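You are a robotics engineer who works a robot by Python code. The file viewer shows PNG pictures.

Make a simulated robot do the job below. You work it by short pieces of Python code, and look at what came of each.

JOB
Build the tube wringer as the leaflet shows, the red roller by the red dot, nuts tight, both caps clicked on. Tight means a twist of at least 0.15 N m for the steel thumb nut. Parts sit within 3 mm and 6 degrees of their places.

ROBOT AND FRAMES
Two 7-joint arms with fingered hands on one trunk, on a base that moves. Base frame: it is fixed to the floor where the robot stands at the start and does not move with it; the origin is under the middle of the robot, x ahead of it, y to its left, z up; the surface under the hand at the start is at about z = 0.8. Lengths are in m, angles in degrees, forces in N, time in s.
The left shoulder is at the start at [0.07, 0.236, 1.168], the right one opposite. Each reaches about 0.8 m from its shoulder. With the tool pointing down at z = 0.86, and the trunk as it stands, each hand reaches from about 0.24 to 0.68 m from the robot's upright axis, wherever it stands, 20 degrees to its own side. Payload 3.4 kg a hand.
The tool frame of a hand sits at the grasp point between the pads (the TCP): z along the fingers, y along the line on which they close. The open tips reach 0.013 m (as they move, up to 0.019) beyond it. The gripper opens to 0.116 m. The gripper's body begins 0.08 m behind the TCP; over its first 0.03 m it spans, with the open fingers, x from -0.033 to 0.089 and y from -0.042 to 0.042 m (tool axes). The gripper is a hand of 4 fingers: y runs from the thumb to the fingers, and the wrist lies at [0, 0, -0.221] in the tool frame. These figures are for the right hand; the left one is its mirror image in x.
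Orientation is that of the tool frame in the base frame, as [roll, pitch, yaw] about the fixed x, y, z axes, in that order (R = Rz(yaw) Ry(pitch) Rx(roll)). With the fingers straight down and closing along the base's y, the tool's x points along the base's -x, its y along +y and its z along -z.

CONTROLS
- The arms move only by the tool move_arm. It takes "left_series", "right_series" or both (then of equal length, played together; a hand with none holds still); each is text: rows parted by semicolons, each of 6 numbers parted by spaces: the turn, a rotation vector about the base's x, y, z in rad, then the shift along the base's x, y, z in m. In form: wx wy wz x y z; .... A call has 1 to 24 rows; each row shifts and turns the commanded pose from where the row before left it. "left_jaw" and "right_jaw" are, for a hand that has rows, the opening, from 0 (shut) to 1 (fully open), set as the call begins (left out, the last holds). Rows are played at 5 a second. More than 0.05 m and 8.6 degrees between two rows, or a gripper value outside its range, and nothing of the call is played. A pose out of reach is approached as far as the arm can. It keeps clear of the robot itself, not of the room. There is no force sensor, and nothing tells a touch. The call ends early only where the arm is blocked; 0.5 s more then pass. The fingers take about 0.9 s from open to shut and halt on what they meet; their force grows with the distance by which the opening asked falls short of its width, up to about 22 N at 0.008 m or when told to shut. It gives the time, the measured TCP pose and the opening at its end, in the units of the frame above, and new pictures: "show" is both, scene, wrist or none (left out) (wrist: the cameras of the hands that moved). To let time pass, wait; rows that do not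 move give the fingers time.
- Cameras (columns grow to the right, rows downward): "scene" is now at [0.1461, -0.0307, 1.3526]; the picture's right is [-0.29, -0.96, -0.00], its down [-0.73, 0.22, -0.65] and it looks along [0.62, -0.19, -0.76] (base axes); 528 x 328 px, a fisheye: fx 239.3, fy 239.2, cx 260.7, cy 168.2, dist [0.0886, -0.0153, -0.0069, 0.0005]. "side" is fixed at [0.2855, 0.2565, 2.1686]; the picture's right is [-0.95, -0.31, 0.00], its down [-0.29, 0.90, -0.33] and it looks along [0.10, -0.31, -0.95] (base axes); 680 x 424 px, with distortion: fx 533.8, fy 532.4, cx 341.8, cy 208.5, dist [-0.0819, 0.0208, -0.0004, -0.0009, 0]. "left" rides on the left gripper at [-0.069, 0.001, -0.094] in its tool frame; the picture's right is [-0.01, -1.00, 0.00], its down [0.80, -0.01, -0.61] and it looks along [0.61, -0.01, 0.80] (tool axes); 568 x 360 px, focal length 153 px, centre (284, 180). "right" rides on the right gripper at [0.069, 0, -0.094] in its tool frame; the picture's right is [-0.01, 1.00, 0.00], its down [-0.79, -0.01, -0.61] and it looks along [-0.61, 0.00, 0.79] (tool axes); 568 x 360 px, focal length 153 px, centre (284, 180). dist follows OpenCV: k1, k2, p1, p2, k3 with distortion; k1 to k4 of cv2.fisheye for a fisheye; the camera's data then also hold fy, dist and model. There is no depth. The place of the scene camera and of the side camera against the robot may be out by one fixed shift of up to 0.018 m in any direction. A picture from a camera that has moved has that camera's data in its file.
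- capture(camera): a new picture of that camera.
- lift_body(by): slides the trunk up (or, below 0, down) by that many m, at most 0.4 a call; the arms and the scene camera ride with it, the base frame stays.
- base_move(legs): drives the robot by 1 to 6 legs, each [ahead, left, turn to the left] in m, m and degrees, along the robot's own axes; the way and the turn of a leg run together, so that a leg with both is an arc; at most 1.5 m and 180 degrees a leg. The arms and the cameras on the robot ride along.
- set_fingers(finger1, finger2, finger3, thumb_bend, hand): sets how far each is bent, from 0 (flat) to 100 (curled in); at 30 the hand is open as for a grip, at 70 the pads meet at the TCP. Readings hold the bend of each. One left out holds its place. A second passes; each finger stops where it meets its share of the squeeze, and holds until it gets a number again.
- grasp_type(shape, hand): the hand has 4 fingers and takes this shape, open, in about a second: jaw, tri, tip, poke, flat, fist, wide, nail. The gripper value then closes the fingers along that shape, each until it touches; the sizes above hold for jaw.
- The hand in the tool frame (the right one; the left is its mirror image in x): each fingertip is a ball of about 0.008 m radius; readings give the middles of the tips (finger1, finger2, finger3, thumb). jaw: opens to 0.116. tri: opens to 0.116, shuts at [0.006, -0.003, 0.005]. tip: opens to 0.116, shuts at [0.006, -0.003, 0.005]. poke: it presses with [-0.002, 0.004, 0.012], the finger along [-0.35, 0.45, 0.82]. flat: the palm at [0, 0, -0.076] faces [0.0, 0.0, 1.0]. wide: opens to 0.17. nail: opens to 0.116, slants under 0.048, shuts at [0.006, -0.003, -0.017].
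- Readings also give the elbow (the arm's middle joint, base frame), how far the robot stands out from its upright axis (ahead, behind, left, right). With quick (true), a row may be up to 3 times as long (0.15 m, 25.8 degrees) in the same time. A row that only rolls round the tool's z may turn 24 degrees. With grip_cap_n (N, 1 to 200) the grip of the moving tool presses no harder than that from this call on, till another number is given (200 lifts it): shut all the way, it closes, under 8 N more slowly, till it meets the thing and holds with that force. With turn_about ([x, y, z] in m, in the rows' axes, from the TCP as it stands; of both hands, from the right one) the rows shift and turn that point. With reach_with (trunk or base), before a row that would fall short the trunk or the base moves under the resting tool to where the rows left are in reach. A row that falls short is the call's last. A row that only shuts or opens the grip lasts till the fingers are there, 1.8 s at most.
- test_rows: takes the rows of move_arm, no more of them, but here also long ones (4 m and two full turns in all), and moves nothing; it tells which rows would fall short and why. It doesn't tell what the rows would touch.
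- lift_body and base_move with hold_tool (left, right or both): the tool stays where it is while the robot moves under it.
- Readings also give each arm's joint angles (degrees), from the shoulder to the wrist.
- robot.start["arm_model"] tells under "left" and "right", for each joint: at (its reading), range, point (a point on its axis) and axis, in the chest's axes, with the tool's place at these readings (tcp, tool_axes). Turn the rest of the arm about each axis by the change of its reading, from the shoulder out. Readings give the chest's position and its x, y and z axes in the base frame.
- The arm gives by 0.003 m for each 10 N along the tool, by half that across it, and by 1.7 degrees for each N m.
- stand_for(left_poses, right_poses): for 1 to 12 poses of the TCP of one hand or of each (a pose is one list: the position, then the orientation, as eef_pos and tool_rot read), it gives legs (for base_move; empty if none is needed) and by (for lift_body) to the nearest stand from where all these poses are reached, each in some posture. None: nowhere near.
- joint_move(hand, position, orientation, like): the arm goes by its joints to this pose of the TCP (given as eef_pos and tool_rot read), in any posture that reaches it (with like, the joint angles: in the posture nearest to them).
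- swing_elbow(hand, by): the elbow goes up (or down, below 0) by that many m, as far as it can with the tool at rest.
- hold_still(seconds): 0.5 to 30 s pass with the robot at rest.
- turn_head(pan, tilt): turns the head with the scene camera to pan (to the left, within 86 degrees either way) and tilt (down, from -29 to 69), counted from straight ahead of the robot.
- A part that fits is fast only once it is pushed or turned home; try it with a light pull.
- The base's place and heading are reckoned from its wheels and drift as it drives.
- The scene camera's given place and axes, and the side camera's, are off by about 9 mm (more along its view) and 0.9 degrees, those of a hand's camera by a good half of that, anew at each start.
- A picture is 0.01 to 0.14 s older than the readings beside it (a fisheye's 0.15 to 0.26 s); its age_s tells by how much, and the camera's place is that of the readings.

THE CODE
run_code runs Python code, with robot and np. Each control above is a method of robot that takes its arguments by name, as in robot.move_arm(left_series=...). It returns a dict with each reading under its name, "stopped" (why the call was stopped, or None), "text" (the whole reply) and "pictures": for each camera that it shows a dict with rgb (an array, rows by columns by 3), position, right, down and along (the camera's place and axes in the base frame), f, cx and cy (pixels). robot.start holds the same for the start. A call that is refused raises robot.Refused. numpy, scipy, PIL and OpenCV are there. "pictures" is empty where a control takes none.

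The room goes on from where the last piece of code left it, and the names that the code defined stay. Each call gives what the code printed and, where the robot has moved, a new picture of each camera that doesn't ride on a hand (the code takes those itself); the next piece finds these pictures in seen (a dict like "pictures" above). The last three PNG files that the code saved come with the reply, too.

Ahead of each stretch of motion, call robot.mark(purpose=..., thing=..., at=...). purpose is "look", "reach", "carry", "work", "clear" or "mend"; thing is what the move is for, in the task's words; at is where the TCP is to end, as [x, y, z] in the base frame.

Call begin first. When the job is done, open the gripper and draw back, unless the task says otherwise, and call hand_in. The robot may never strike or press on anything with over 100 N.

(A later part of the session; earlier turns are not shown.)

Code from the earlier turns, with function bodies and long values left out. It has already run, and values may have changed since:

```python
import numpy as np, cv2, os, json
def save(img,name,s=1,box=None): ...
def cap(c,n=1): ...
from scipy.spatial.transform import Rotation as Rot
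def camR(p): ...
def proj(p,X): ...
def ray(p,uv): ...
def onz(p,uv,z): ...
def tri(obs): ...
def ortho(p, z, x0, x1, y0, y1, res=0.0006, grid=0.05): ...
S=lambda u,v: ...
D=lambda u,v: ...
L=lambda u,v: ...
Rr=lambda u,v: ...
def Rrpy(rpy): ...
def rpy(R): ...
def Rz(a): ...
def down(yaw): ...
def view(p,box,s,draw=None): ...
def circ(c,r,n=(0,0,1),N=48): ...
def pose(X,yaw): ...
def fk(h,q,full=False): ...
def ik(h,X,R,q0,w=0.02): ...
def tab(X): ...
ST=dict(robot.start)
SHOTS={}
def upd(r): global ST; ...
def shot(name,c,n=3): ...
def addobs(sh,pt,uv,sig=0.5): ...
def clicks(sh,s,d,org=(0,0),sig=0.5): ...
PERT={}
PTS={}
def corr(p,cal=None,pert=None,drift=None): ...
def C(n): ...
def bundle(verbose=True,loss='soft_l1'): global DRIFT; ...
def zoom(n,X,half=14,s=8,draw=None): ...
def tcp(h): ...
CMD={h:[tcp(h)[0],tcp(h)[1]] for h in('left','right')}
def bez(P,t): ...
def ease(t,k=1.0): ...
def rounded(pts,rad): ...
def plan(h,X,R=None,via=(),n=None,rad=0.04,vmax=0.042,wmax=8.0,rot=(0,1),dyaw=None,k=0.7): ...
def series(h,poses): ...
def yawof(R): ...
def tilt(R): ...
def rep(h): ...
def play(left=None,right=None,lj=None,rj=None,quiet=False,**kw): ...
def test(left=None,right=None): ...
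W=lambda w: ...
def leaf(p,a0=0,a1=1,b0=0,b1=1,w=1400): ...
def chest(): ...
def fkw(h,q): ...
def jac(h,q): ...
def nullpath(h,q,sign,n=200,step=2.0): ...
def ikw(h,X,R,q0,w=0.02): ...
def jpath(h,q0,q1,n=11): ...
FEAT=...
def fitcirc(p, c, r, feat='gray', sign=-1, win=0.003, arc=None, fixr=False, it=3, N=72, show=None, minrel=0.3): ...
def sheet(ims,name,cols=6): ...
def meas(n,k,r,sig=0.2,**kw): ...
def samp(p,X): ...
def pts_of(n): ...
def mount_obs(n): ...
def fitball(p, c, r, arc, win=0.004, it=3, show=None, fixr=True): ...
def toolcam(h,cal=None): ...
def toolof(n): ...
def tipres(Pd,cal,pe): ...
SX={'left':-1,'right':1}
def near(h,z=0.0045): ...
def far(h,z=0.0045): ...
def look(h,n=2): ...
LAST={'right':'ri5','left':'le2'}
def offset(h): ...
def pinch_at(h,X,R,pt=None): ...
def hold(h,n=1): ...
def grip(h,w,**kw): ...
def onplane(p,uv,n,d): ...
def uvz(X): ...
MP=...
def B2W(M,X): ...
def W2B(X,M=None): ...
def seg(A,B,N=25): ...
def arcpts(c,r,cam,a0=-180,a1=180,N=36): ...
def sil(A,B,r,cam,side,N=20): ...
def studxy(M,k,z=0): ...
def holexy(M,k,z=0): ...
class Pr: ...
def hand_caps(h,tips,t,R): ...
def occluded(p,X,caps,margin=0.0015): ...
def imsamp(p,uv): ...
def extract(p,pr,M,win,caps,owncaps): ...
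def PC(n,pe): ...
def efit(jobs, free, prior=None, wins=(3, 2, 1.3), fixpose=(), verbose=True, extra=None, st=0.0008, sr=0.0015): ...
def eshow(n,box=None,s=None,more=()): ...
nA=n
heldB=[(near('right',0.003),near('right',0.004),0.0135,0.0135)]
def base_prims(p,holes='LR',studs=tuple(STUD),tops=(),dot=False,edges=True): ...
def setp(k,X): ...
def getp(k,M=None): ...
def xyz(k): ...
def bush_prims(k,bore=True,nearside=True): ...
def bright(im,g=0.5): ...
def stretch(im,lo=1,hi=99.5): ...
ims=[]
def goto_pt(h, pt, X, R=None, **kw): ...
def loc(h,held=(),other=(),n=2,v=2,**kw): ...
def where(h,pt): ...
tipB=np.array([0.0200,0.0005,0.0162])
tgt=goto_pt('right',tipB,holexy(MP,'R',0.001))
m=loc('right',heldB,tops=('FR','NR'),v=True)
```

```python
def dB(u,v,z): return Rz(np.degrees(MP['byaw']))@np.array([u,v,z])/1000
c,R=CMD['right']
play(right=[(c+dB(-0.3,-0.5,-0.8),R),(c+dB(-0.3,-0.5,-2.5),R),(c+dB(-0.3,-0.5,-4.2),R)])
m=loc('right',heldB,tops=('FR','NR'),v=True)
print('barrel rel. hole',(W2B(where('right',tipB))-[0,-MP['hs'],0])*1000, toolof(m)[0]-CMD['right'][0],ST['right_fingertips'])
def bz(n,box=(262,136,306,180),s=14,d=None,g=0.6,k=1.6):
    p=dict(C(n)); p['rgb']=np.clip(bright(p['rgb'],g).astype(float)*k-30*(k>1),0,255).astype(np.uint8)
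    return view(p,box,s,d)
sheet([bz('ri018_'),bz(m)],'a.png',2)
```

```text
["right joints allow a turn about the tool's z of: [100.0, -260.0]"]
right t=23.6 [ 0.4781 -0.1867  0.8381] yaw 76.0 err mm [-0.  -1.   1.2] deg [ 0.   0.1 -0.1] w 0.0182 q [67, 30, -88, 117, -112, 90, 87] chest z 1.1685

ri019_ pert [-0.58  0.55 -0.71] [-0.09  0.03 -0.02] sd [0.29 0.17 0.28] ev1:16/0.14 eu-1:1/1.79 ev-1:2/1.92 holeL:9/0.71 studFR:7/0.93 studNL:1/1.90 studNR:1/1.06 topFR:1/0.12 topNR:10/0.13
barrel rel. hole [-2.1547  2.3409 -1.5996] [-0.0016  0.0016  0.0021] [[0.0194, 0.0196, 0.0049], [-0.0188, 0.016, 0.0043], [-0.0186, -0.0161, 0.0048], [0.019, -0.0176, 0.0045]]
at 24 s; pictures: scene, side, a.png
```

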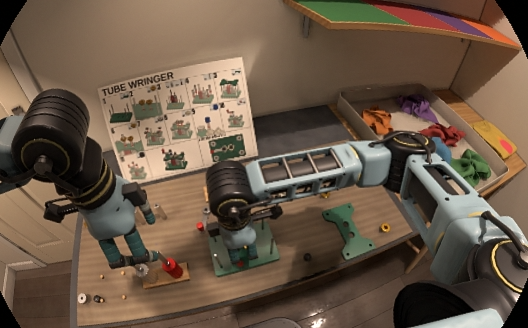

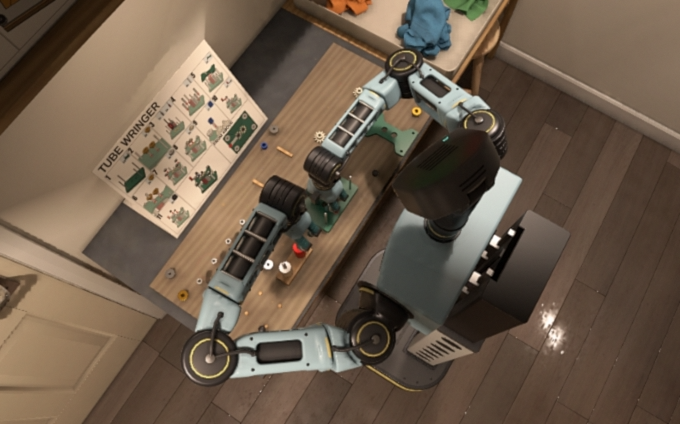

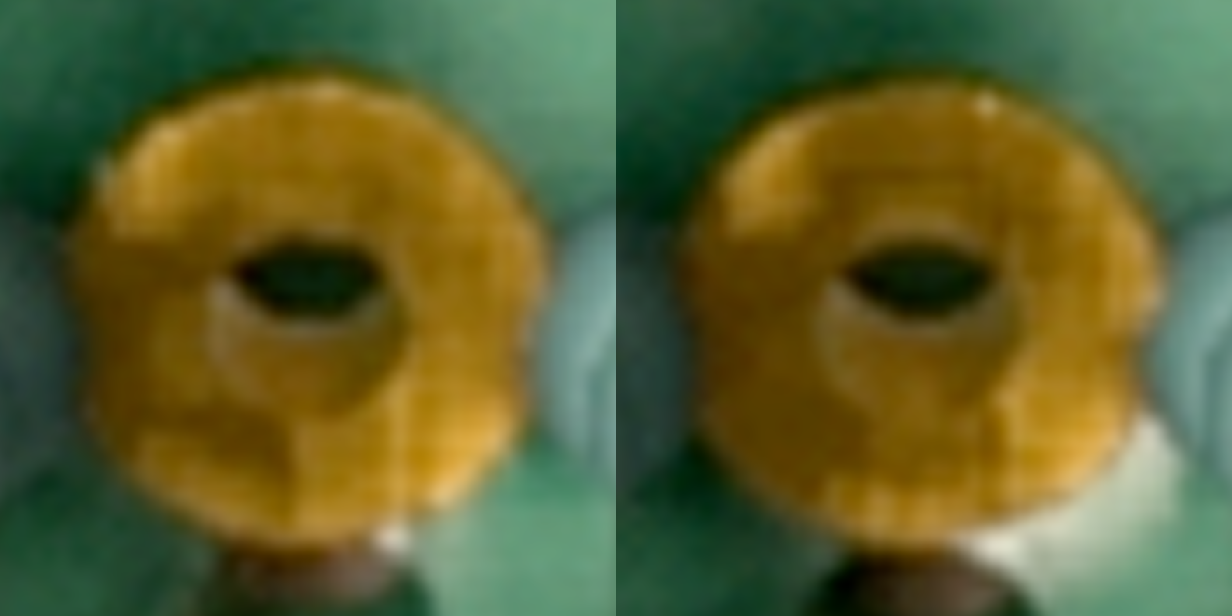

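```python
OFF={'right':np.array([0.0001,-0.001,0.0006]),'left':np.array([-0.0007,-0.0007,-0.002])}
def score(n):
    p=C(n); M=dict(MP); M['_cam']=p; s=0
    for d in efit.D.get(n,[]):
        e=((proj(p,d['pr'].fn(M,p['position'])[d['ok']])-d['e'])*d['n']).sum(1); s+=(np.exp(-(e/0.4)**2)*d['w']).sum()
    return s
def fitshot(m,primf,held=(),other=(),v=True,cmd=None):
    h=SHOTS[m]['cam']; PERT[m]=np.zeros(6); t0=toolof(m)[0]; rd=np.array(SHOTS[m]['st'][h+'_eef_pos'])
    c=CMD[h][0] if cmd is None else cmd
    inits=[c+OFF[h]-t0,(rd+c+OFF[h]+t0)/3-t0,np.zeros(3)]; best=None
    for i0 in inits:
        PERT[m]=np.r_[i0,0,0,0]
        efit({m:(primf(C(m)),held,other)},[],verbose=False,wins=(4,2.5,1.5),st=0.002); s=score(m)
        if best is None or s>best[0]: best=(s,PERT[m].copy())
    PERT[m]=best[1]; efit({m:(primf(C(m)),held,other)},[],verbose=v,wins=(1.5,1.3),st=0.002)
    OFF[h]=toolof(m)[0]-c; return score(m)
def loc(h,held=(),other=(),n=2,v=True,primf=None,**kw):
    m=look(h,n); s=fitshot(m,primf or (lambda p:base_prims(p,**kw)),held,other,v); print(m,'score %.0f'%s,'true-cmd',(OFF[h]*1000).round(2)); return m
print(fitshot(m,lambda p:base_prims(p,tops=('FR','NR')),heldB),OFF)
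print('barrel rel. hole',(W2B(where('right',tipB))-[0,-MP['hs'],0])*1000)
save(eshow(m,(110,30,460,270)),'a.png')
```

```text
ri019_ pert [ 1.13 -1.7  -0.38] [-0.    0.01 -0.03] sd [0.07 0.04 0.02] eu1:17/0.14 ev1:17/0.30 eu-1:17/0.07 ev-1:30/0.24 holeL:22/0.18 studFL:4/0.39 studFR:40/0.15 studNL:1/0.19 studNR:39/0.21 topFR:20/0.40 topNR:20/0.30
250.43466635745372 {'right': array([ 0.0001, -0.0005,  0.0025]), 'left': array([-0.0007, -0.0007, -0.002 ])}
barrel rel. hole [ 0.0639  0.7705 -1.1866]
at 24 s; pictures: a.png
```

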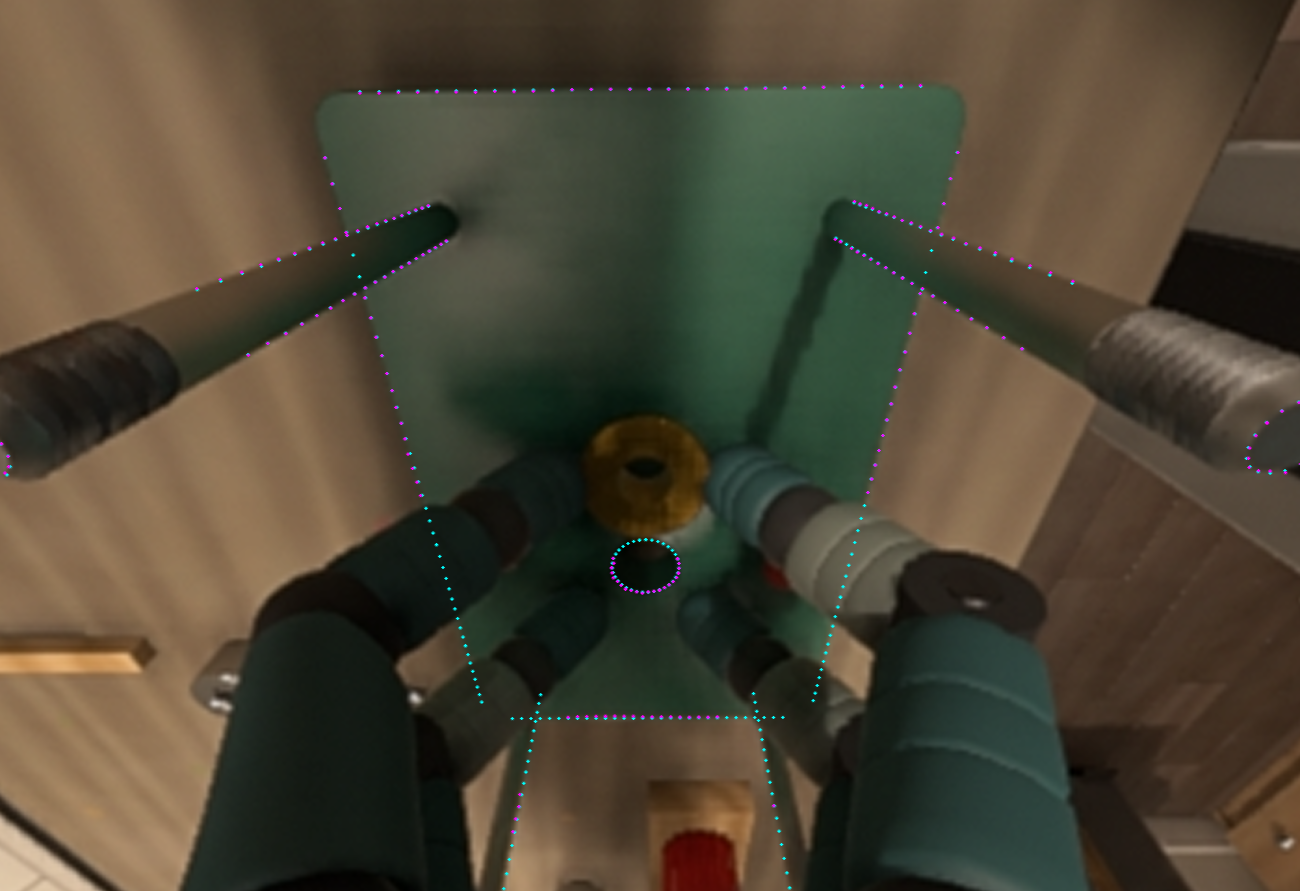

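```python
def blob(n,uv,feat,half=5,sign=1):
    p=C(n); u,v=uv
    for _ in range(4):
        g=np.stack(np.meshgrid(np.linspace(u-half,u+half,31),np.linspace(v-half,v+half,31)),-1)
        f=sign*FEAT[feat](imsamp(p,g)); bg=np.median(np.r_[f[0],f[-1],f[:,0],f[:,-1]]); w=np.clip(f-bg-0.35*(f.max()-bg),0,None)
        u,v=(g*w[...,None]).sum((0,1))/w.sum()
    return np.array([u,v])
o=[(C(n),blob(n,np.array(uv)/2.5-.3,'red')) for n,uv in [('ri2',(557,295)),('ri4',(543,299)),('ri5',(509,328)),('ri011_',(449,280)),('ri013_',(511,254))]]
print('red stain',tri(o))
o=[(C(n),blob(n,np.array(uv)/2.5-.3,'yel',8)) for n,uv in [('ri2',(391,114)),('ri4',(367,111)),('ri5',(265,95))]]
print('yellow stain',tri(o))
MP['bt']=0.016
bot=lambda: [Pr('bot',lambda M,c:B2W(M,seg([-M['ba']+0.008,-M['bb'],-M['bt']],[M['ba']-0.008,-M['bb'],-M['bt']],30)))]
efit({n:(bot(),heldB if n=='ri013_' else ()) for n in ['ri2','ri4','ri5','ri011_','ri013_']},['bt'],fixpose=['ri2','ri4','ri5','ri011_','ri013_'])
```

```text
red stain (array([ 0.5416, -0.3951,  0.8088]), [[0.1, -0.2], [0.1, -0.1], [0.1, -0.2], [-0.6, 0.0], [0.2, 0.6]])
yellow stain (array([ 0.5671, -0.4628,  0.8088]), [[0.0, 0.0], [-0.0, 0.0], [-0.0, -0.1]])
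bt=13.43(0.10)
ri2  bot:7/0.36
ri4  bot:30/0.09
ri5  bot:11/0.07
ri011_  bot:9/0.06
ri013_  bot:6/0.32
at 24 s; pictures: none, as the robot has not moved
```

```python
tipB=np.array([0.0200,0.0002,0.0137])
c,R=CMD['right']
play(right=[(c+dB(0,-0.8,0),R),(c+dB(0,-0.8,-1.2),R),(c+dB(0,-0.8,-2.8),R)])
m=loc('right',heldB,tops=('FR','NR'))
print('barrel rel. hole',(W2B(where('right',tipB))-[0,-MP['hs'],0])*1000,ST['right_fingertips'])
sheet([bz('ri019_'),bz(m)],'a.png',2)
```

```text
["right joints allow a turn about the tool's z of: [100.0, -260.0]"]
right t=24.5 [ 0.4782 -0.1868  0.8378] yaw 76.0 err mm [ 0.3 -0.3  3.7] deg [-0.1  0.  -0.1] w 0.0184 q [67, 30, -88, 117, -112, 90, 87] chest z 1.1683

ri020_ pert [ 1.5  -0.79  0.8 ] [ 0.    0.02 -0.01] sd [0.07 0.04 0.02] eu1:16/0.17 ev1:17/0.05 eu-1:16/0.09 ev-1:30/0.15 holeL:21/0.07 studFL:5/0.33 studFR:40/0.18 studNL:1/0.19 studNR:39/0.25 topFR:17/0.24 topNR:19/0.31
ri020_ score 276 true-cmd [0.4  0.23 4.9 ]
barrel rel. hole [0.4981 0.681  0.9543] [[0.0194, 0.0196, 0.0049], [-0.0188, 0.016, 0.0043], [-0.0186, -0.0161, 0.0048], [0.019, -0.0176, 0.0045]]
at 24 s; pictures: scene, side, a.png
```

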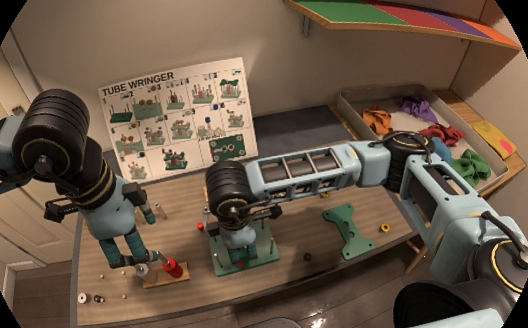

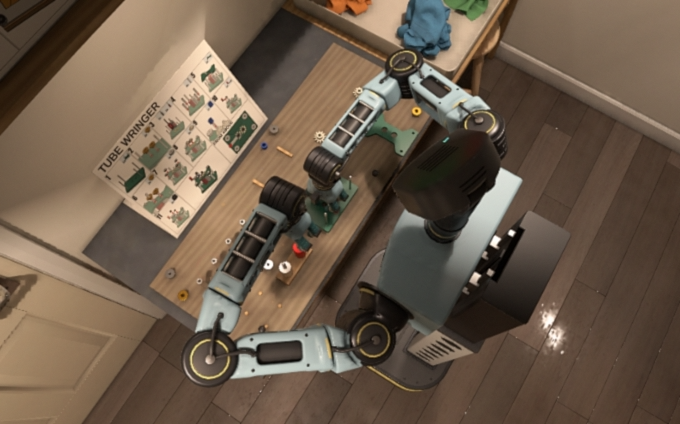

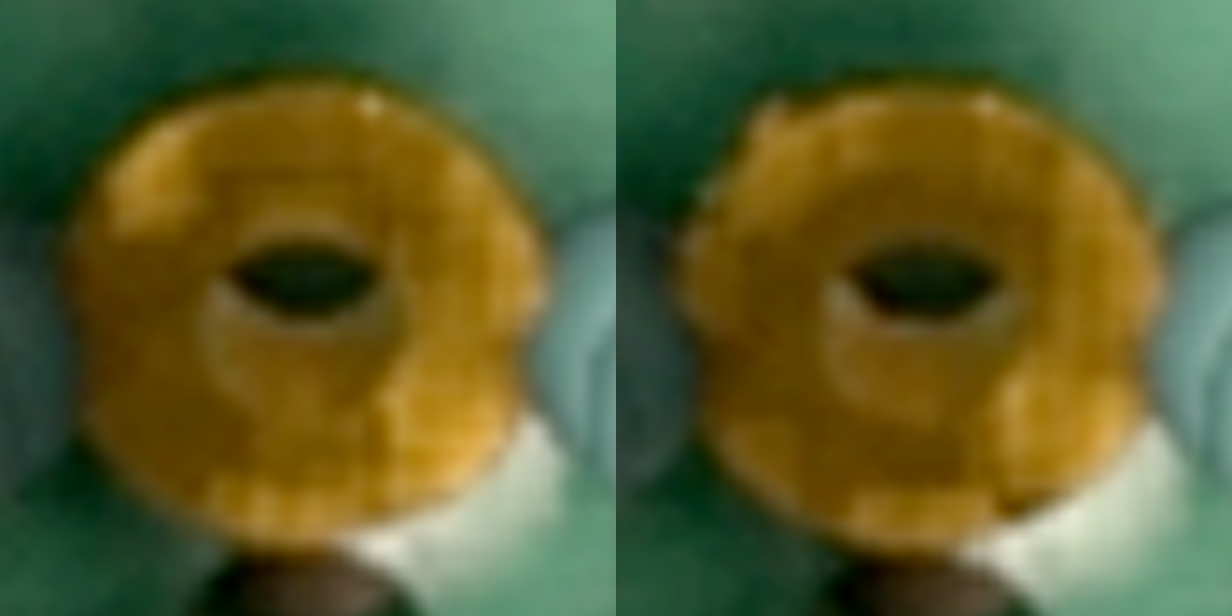

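```python
tipB=np.array([0.0196,0.0003,0.0148])
c,R=CMD['right']
play(right=[(c+dB(0,0,3),R),(c+dB(0,-0.2,5.6),R)])
m=loc('right',heldB,tops=('FR','NR'))
def relB(h,pt,X): return (W2B(where(h,pt))-W2B(X))*1000
print('barrel rel. hole',relB('right',tipB,holexy(MP,'R')),ST['right_fingertips'])
sheet([bz('ri018_'),bz(m)],'a.png',2)
```

```text
["right joints allow a turn about the tool's z of: [100.0, -260.0]"]
right t=25.2 [ 0.4799 -0.1879  0.8393] yaw 76.0 err mm [ 2.  -1.2 -0.4] deg [ 0.   0.1 -0.1] w 0.0183 q [67, 30, -88, 117, -112, 90, 87] chest z 1.1679

ri021_ pert [ 0.26 -1.38  0.23] [ 0.01  0.04 -0.08] sd [0.07 0.04 0.02] eu1:16/0.14 ev1:17/0.29 eu-1:17/0.09 ev-1:30/0.20 holeL:23/0.16 studFL:6/0.39 studFR:40/0.14 studNR:39/0.25 topFR:20/0.36 topNR:18/0.30
ri021_ score 263 true-cmd [ 0.57 -1.11 -0.36]
barrel rel. hole [ 0.8494 -0.3581  0.1593] [[0.0194, 0.0196, 0.0049], [-0.0188, 0.016, 0.0043], [-0.0186, -0.0161, 0.0048], [0.018, -0.0174, 0.0053]]
at 25 s; pictures: scene, side, a.png
```

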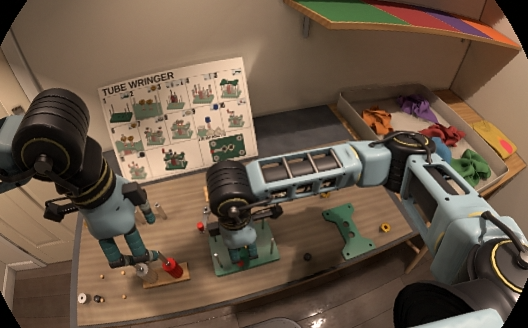

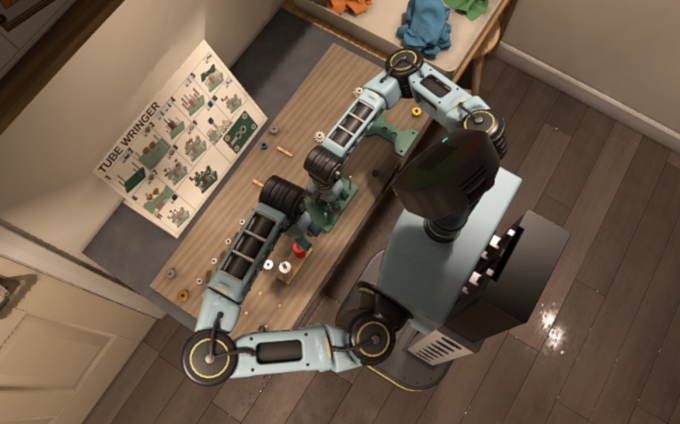

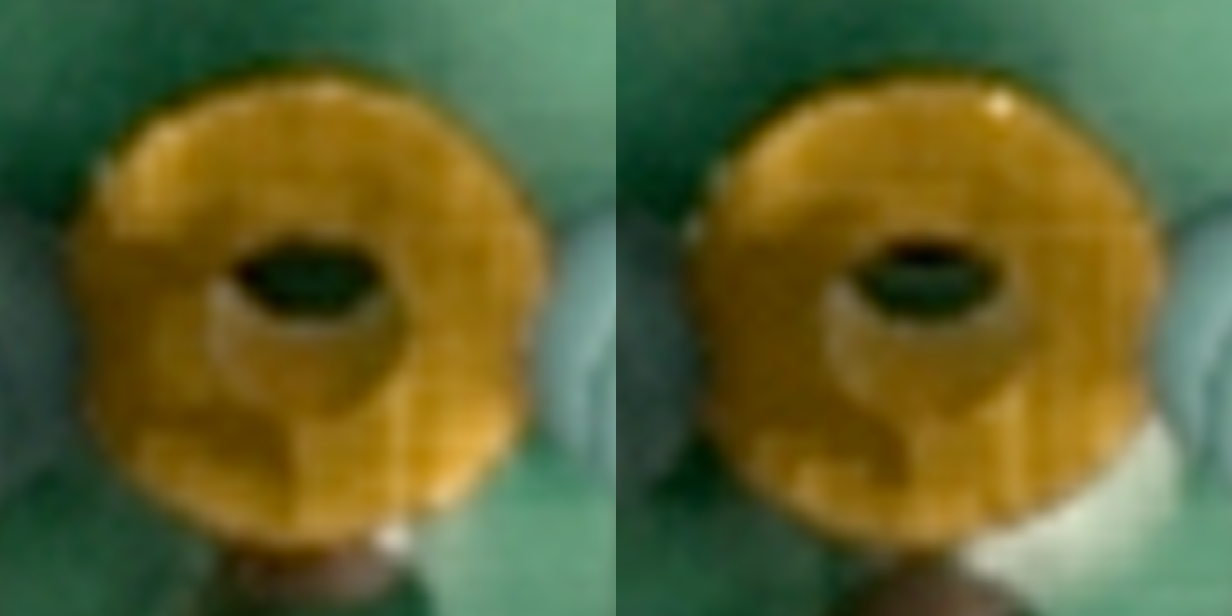

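```python
def dither(h,d0,zs,rad=0.7,per=4,ph=0):
    c,R=CMD[h]; out=[]
    for i,z in enumerate(zs):
        r=rad if i<len(zs)-1 else 0; a=ph+2*np.pi*i/per
        out.append((c+dB(d0[0]+r*np.cos(a),d0[1]+r*np.sin(a),z),R))
    return out
play(right=dither('right',(-0.9,0.2),[0,-0.8,-1.4,-1.9,-2.4,-3.0],ph=np.pi))
m=loc('right',heldB,tops=('FR','NR'))
print('barrel rel. hole',relB('right',tipB,holexy(MP,'R')),ST['right_fingertips'])
sheet([bz('ri021_'),bz(m)],'a.png',2)
```

```text
["right joints allow a turn about the tool's z of: [100.0, -260.0]"]
right t=26.8 [ 0.478  -0.187   0.8392] yaw 76.0 err mm [ 0.9 -0.7  2.5] deg [-0.1  0.  -0.1] w 0.0186 q [67, 30, -88, 117, -112, 90, 87] chest z 1.1667

ri022_ pert [-0.41 -1.44 -0.18] [0.04 0.03 0.01] sd [0.07 0.04 0.02] eu1:16/0.14 ev1:18/0.30 eu-1:16/0.11 ev-1:30/0.12 holeL:24/0.10 studFL:3/0.44 studFR:40/0.17 studNL:3/0.17 studNR:39/0.22 topFR:19/0.23 topNR:19/0.32
ri022_ score 269 true-cmd [ 0.01 -1.09  2.43]
barrel rel. hole [-0.5426 -0.3127  0.0105] [[0.0185, 0.0187, 0.0053], [-0.0188, 0.016, 0.0043], [-0.0186, -0.0161, 0.0048], [0.0185, -0.0182, 0.0055]]
at 27 s; pictures: scene, side, a.png
```

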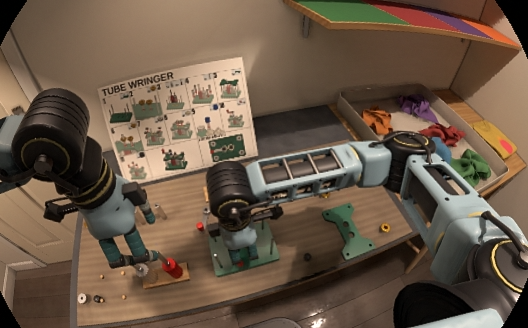

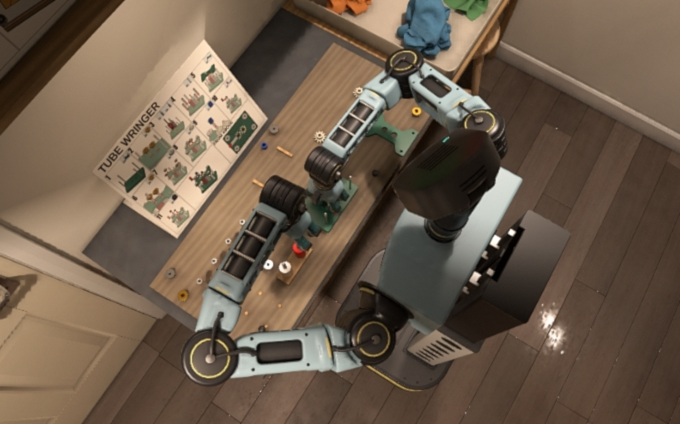

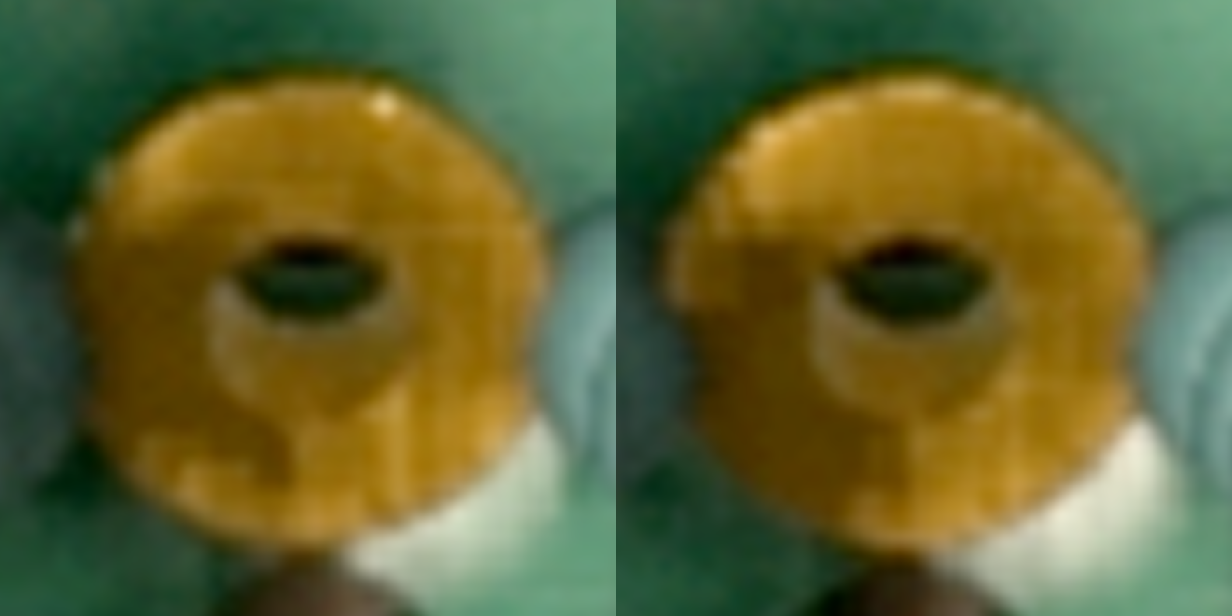

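```python
def tips_seen(n,show=None):
    p=C(n); h=p['cam']; t,R=toolof(n); out=[]
    for f in p['st'][h+'_fingertips']:
        X=t+R@np.array([np.sign(f[0])*0.019,f[1],0.0048]); u=proj(p,X)[0]
        c,r,res=fitball(p,X,0.0075,((-20 if u[0]<284 else -160),70),win=0.003,show=show); out.append(R.T@(c-t))
    return np.array(out)*1000
for n in ['ri018_','ri019_','ri020_','ri021_','ri022_']: print(n,tips_seen(n)[1:3].round(1).tolist())
sheet([bz(n,(244,140,324,215),8) for n in ['ri018_','ri020_','ri021_','ri022_']],'a.png',2)
m=look('left',3); save(bz(m,(270,165,315,210),20,k=1.2),'l.png')
s=shot('sc22','scene',3); save(bz('sc22',(215,215,275,275),16,k=1.2),'s.png')
```

```text
ri018_ [[-18.8, 15.1, 5.1], [-18.4, -15.9, 5.4]]
ri019_ [[-18.5, 15.0, 5.4], [-18.6, -15.9, 5.2]]
ri020_ [[-20.0, 15.9, 3.9], [-18.5, -15.9, 5.3]]
ri021_ [[-18.6, 15.0, 5.3], [-18.5, -15.9, 5.3]]
ri022_ [[-18.6, 15.0, 5.3], [-18.5, -15.9, 5.3]]
at 27 s; pictures: a.png, l.png, s.png
```

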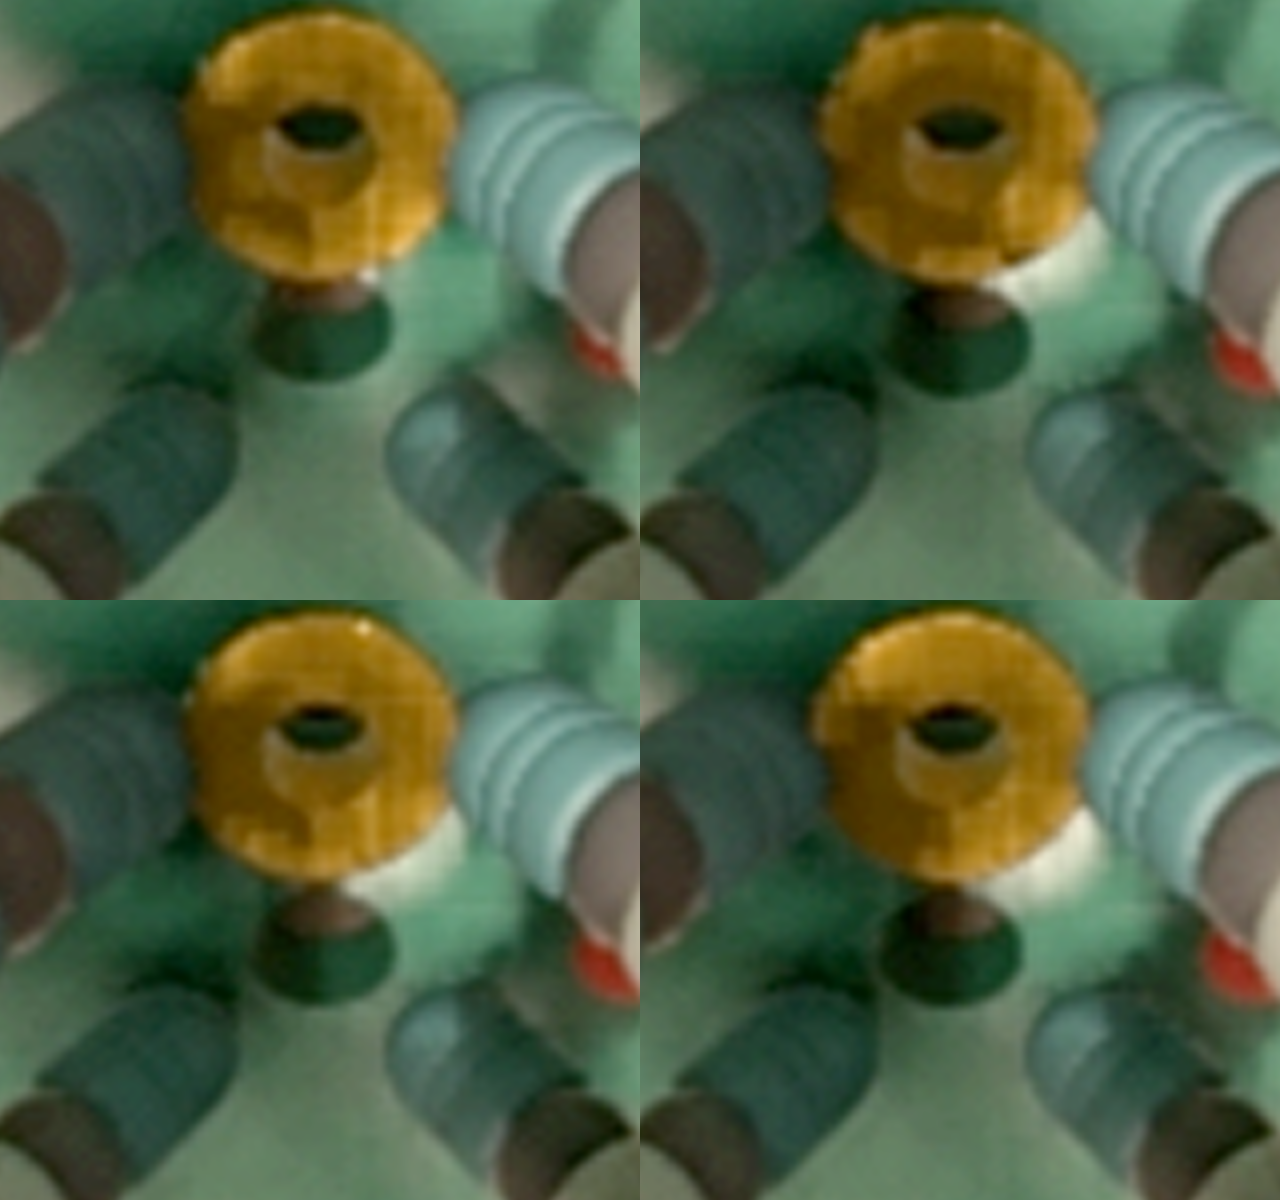

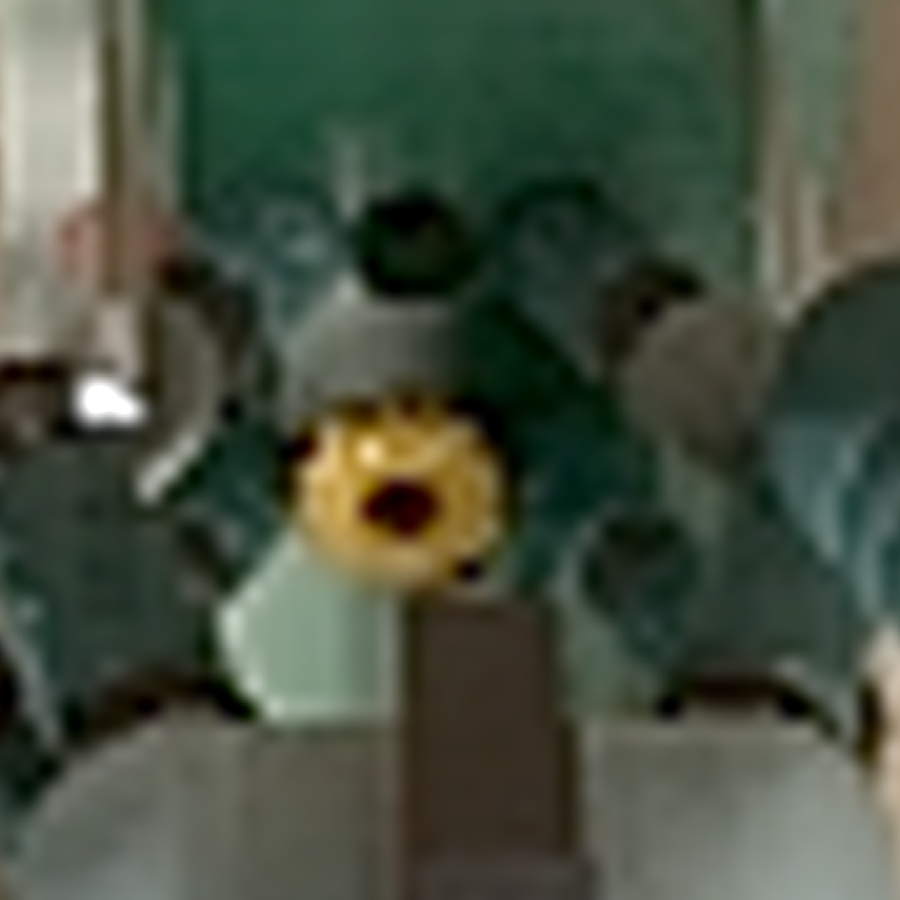

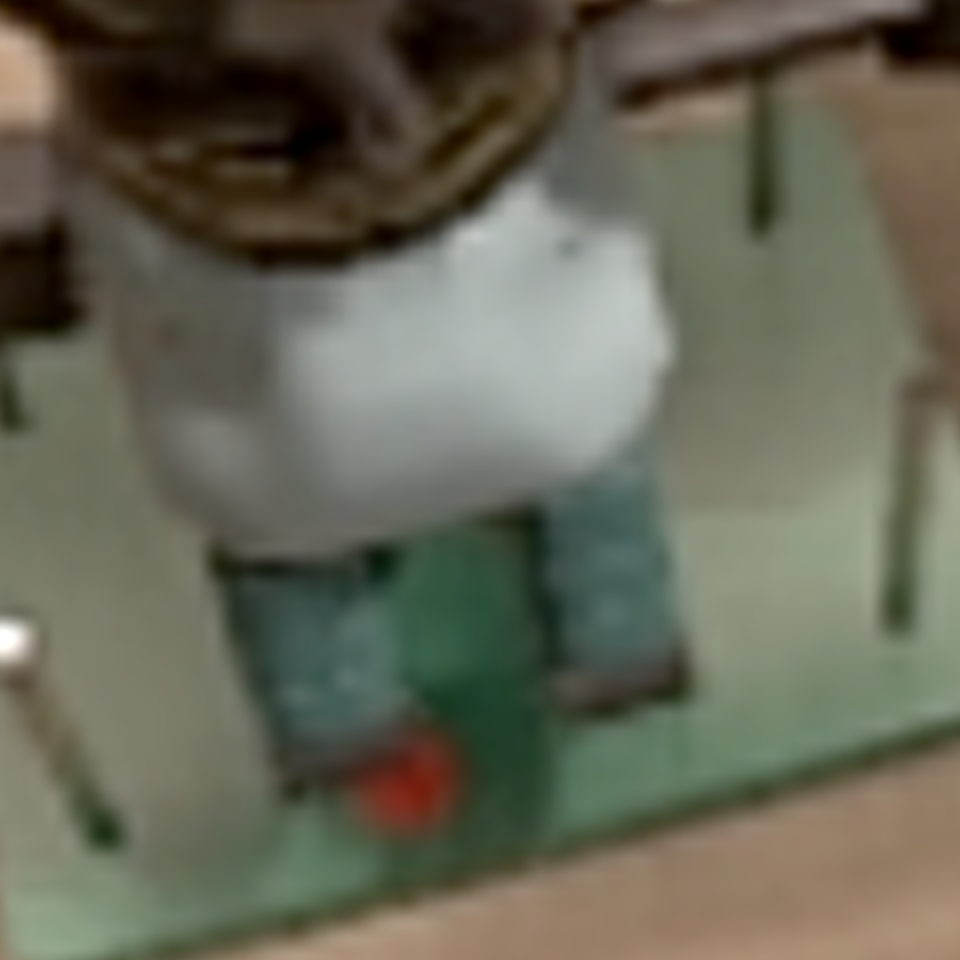

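```python
c,R=CMD['right']
robot.mark(purpose='work',thing='brass bushing',at=(c+[0,0,0.003]).tolist())
play(right=[(c+dB(0.3,0.2,1.5),R)]*3,rj=W(0.036))
m=loc('right',(),tops=('FR','NR'),holes='')
save(bz(m,(234,120,334,215),10),'a.png')
ml=look('left',3); save(bz(ml,(270,165,315,210),16,k=1.2),'l.png')
```

```text
["right joints allow a turn about the tool's z of: [100.0, -260.0]"]
right t=27.9 [ 0.4778 -0.1854  0.8386] yaw 76.0 err mm [0.4 0.8 0.4] deg [-0.1  0.1 -0.1] w 0.0411 q [67, 30, -88, 118, -112, 90, 87] chest z 1.1666

ri024_ pert [ 0.26 -1.18  0.7 ] [ 0.08 -0.02  0.  ] sd [0.07 0.04 0.02] eu1:17/0.14 ev1:24/0.18 eu-1:15/0.21 ev-1:30/0.20 studFL:17/0.23 studFR:40/0.15 studNL:15/0.06 studNR:39/0.24 topFR:19/0.29 topNR:18/0.18
ri024_ score 265 true-cmd [-0.37 -0.39  0.53]
at 28 s; pictures: scene, side, a.png, l.png
```

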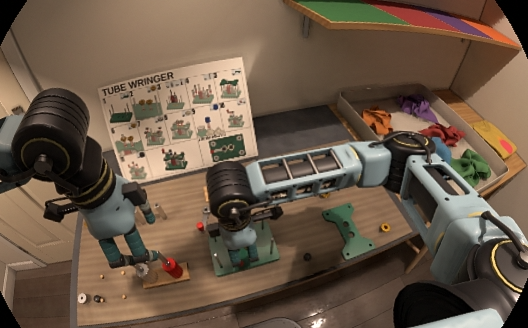

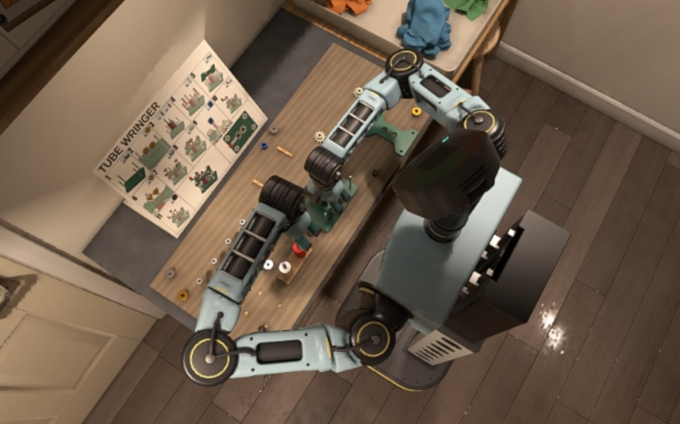

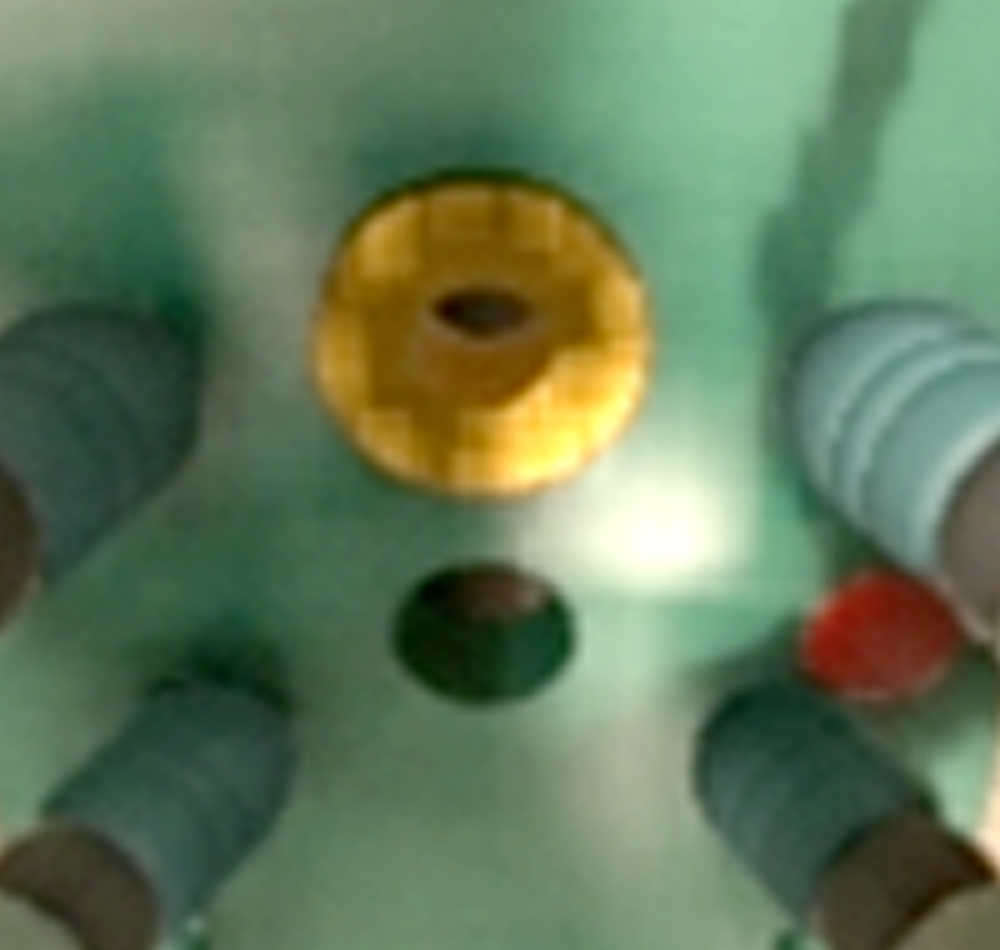

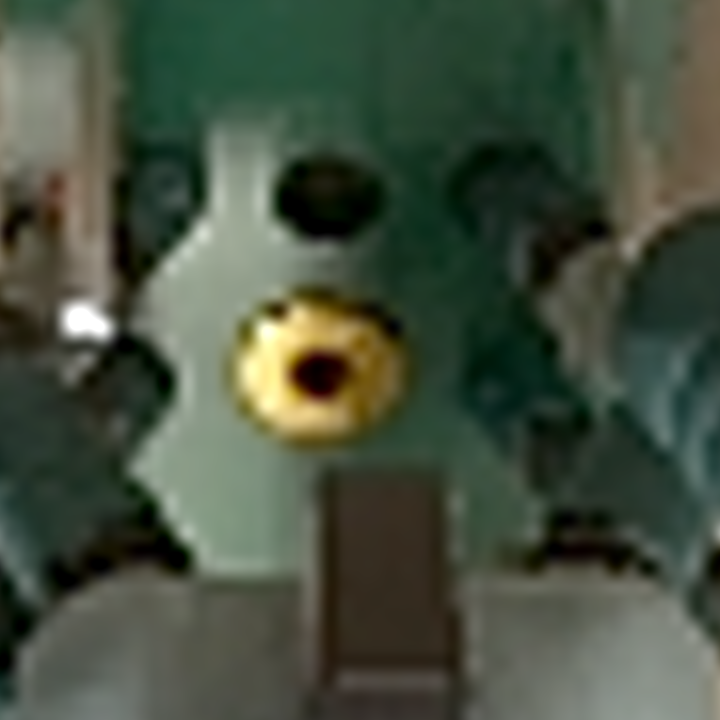

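```python
m='ri024_'
MP.update(fr=0.0129,ft=0.002,bh=0.003)
def seated_prims(k,zk='bh'):
    return [Pr('sfar'+k,lambda M,c:arcpts(holexy(M,k,M[zk]),M['fr'],c,-85,85,30)),Pr('snear'+k,lambda M,c:arcpts(holexy(M,k,M[zk]-M['ft']),M['fr'],c,100,260,28))]
efit({m:(seated_prims('R'),)},['bh','fr','ft'],fixpose=[m],wins=(3,1.5))
save(eshow(m,(254,125,314,200),12),'a.png')
setp('H',holexy(MP,'R',0.003))
efit({m:(bush_prims('H',bore=False),)},['Hx','Hy'],fixpose=[m],wins=(2,1.5)); print(W2B(getp('H'))*1000)
for k in ['bushD','bushB','bushC','nutB','sp4']: print(k,PTS[k])
```

```text
bh=4.15(0.24) fr=12.68(0.10) ft=1.23(0.57)
ri024_  sfarR:30/0.10 snearR:28/0.09
Hx=472.72(0.06) Hy=-205.62(0.06)
ri024_  Hfar:30/0.17 Hnear:28/0.17
[ -0.0384 -14.9746   3.    ]
bushD [0.7427 0.1631 0.8213]
bushB [ 0.4945 -0.4554  0.8201]
bushC [ 0.324  -0.5238  0.8189]
nutB [0.7967 0.1224 0.8205]
sp4 [0.6998 0.1222 0.8737]
at 28 s; pictures: a.png
```

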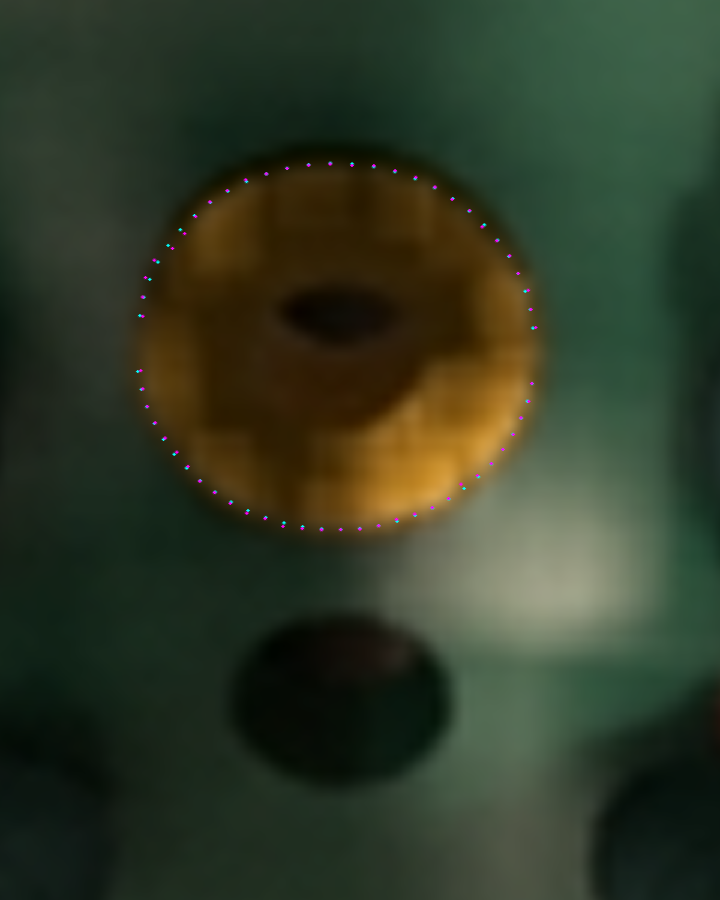

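```python
def Ry(a): return Rot.from_euler('y',a,degrees=True).as_matrix()
def tilted(h,yaw,up):  # up>0: camera side raised
    return down(yaw)@Ry(up*SX[h])
YB=np.degrees(MP['byaw'])
R=tilted('right',YB+90,5); print(R@near('right')-R@far('right'))
def blend(h,m):
    PERT[m]=np.zeros(6); t0=toolof(m)[0]; rd=np.array(SHOTS[m]['st'][h+'_eef_pos'])
    PERT[m]=np.r_[(0.3*t0+0.3*rd+0.4*CMD[h][0])-t0,0,0,0]; OFF[h]=toolof(m)[0]-CMD[h][0]; return m
def see(h,n=2): return blend(h,look(h,n))
G=getp('B'); G[2]=0.8203
tgt=pinch_at('right',G+[0,0,0.025],R,far('right'))
p0=CMD['right'][0]
pr=plan('right',tgt,R,via=[np.r_[p0[:2],0.955],np.r_[tgt[:2]+[0,0.03],0.955]],rad=0.04,rot=(0.25,0.9))
print(len(pr)); test(right=pr)
robot.mark(purpose='reach',thing='second brass bushing',at=(tgt-[0,0,0.025]).tolist())
play(right=pr)
m=see('right'); setp('H',G)
efit({m:(bush_prims('H',bore=False),)},['Hx','Hy'],fixpose=[m],wins=(4,2,1.5)); print((getp('H')-G)*1000)
save(eshow(m,(150,60,420,280)),'a.png')
```

```text
[-0.0094 -0.0367  0.0033]
15
every row is in reach
right fingertips at the last pose, as now bent (base frame): [[0.455, -0.484, 0.848], [0.47, -0.449, 0.846], [0.519, -0.462, 0.846], [0.513, -0.499, 0.849]]
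["right joints allow a turn about the tool's z of: [130.0, -210.0]"]
right t=32.0 [ 0.4889 -0.4729  0.8521] yaw 75.7 err mm [-1.   0.3  0.7] deg [-0.3 -0.1  0.1] w 0.0351 q [65, 70, -78, 112, -106, 85, 43] chest z 1.1694
Hx=496.12(0.09) Hy=-455.60(0.09)
ri026_  Hfar:30/0.06 Hnear:28/0.06
[ 1.5781 -0.308   0.    ]
at 32 s; pictures: scene, side, a.png
```

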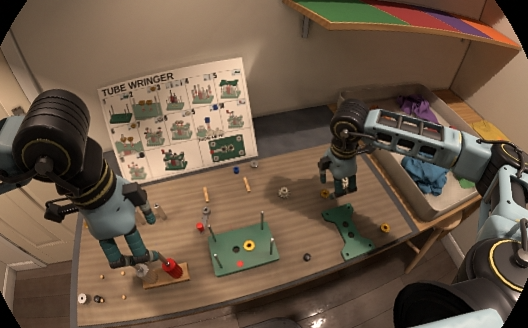

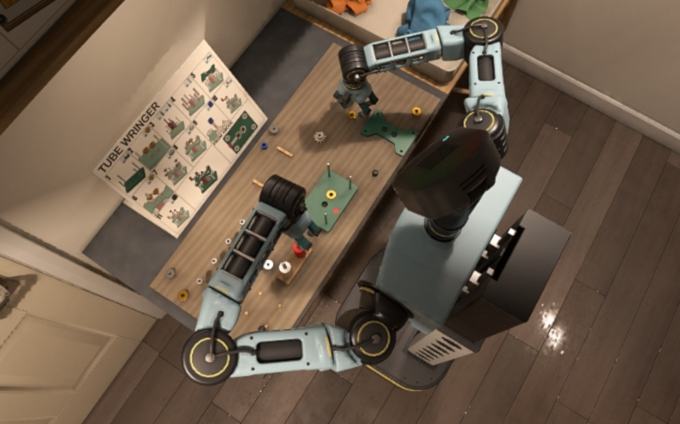

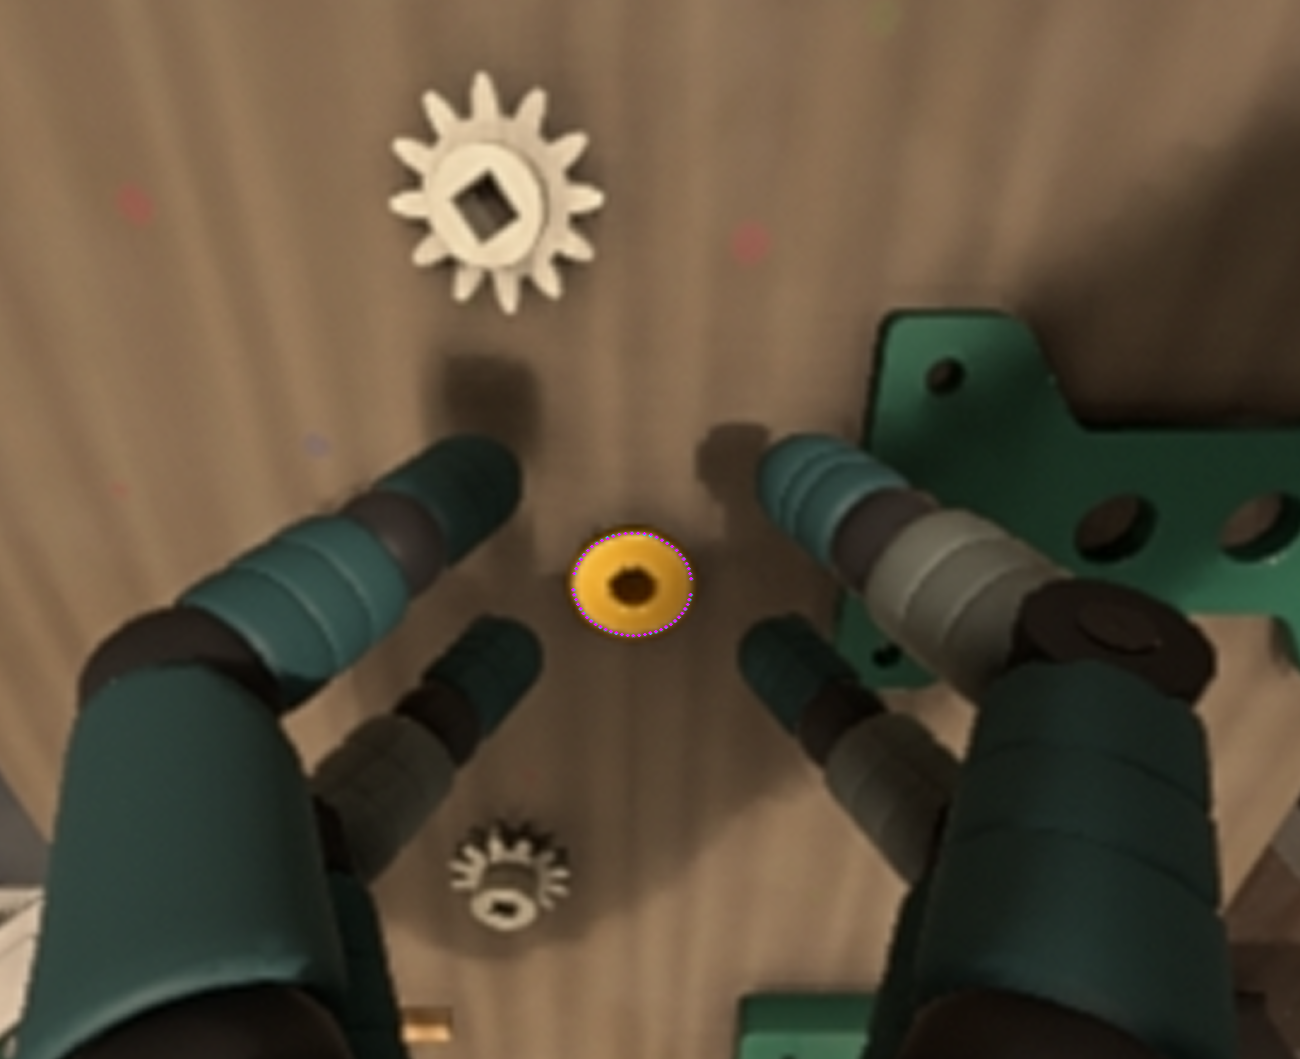

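```python
gearshot=m
tgt=goto_pt('right',far('right'),getp('H')+[0,0,-0.0002])
play(right=plan('right',tgt,n=4))
m=see('right'); mg=m
efit({m:(bush_prims('H',bore=False),)},['Hx','Hy'],fixpose=[m],wins=(3,2,1.5))
def intool(m,X): t,R=toolof(m); return R.T@(np.array(X)-t)
print('flange top in tool',intool(m,getp('H'))*1000, 'far pair',far('right')*1000)
a=eshow(m,(234,140,334,230),7); save(a,'a.png')
```

```text
["right joints allow a turn about the tool's z of: [130.0, -210.0]"]
right t=33.4 [ 0.4914 -0.473   0.8259] yaw 75.7 err mm [-1.   0.6  0.5] deg [-0.3 -0.1  0.1] w 0.0351 q [62, 68, -80, 109, -109, 82, 43] chest z 1.1694
Hx=495.90(0.08) Hy=-455.56(0.08)
ri027_  Hfar:30/0.08 Hnear:28/0.16
flange top in tool [-18.5135  -0.0043   4.1128] far pair [-19.    0.    4.5]
at 33 s; pictures: scene, side, a.png
```

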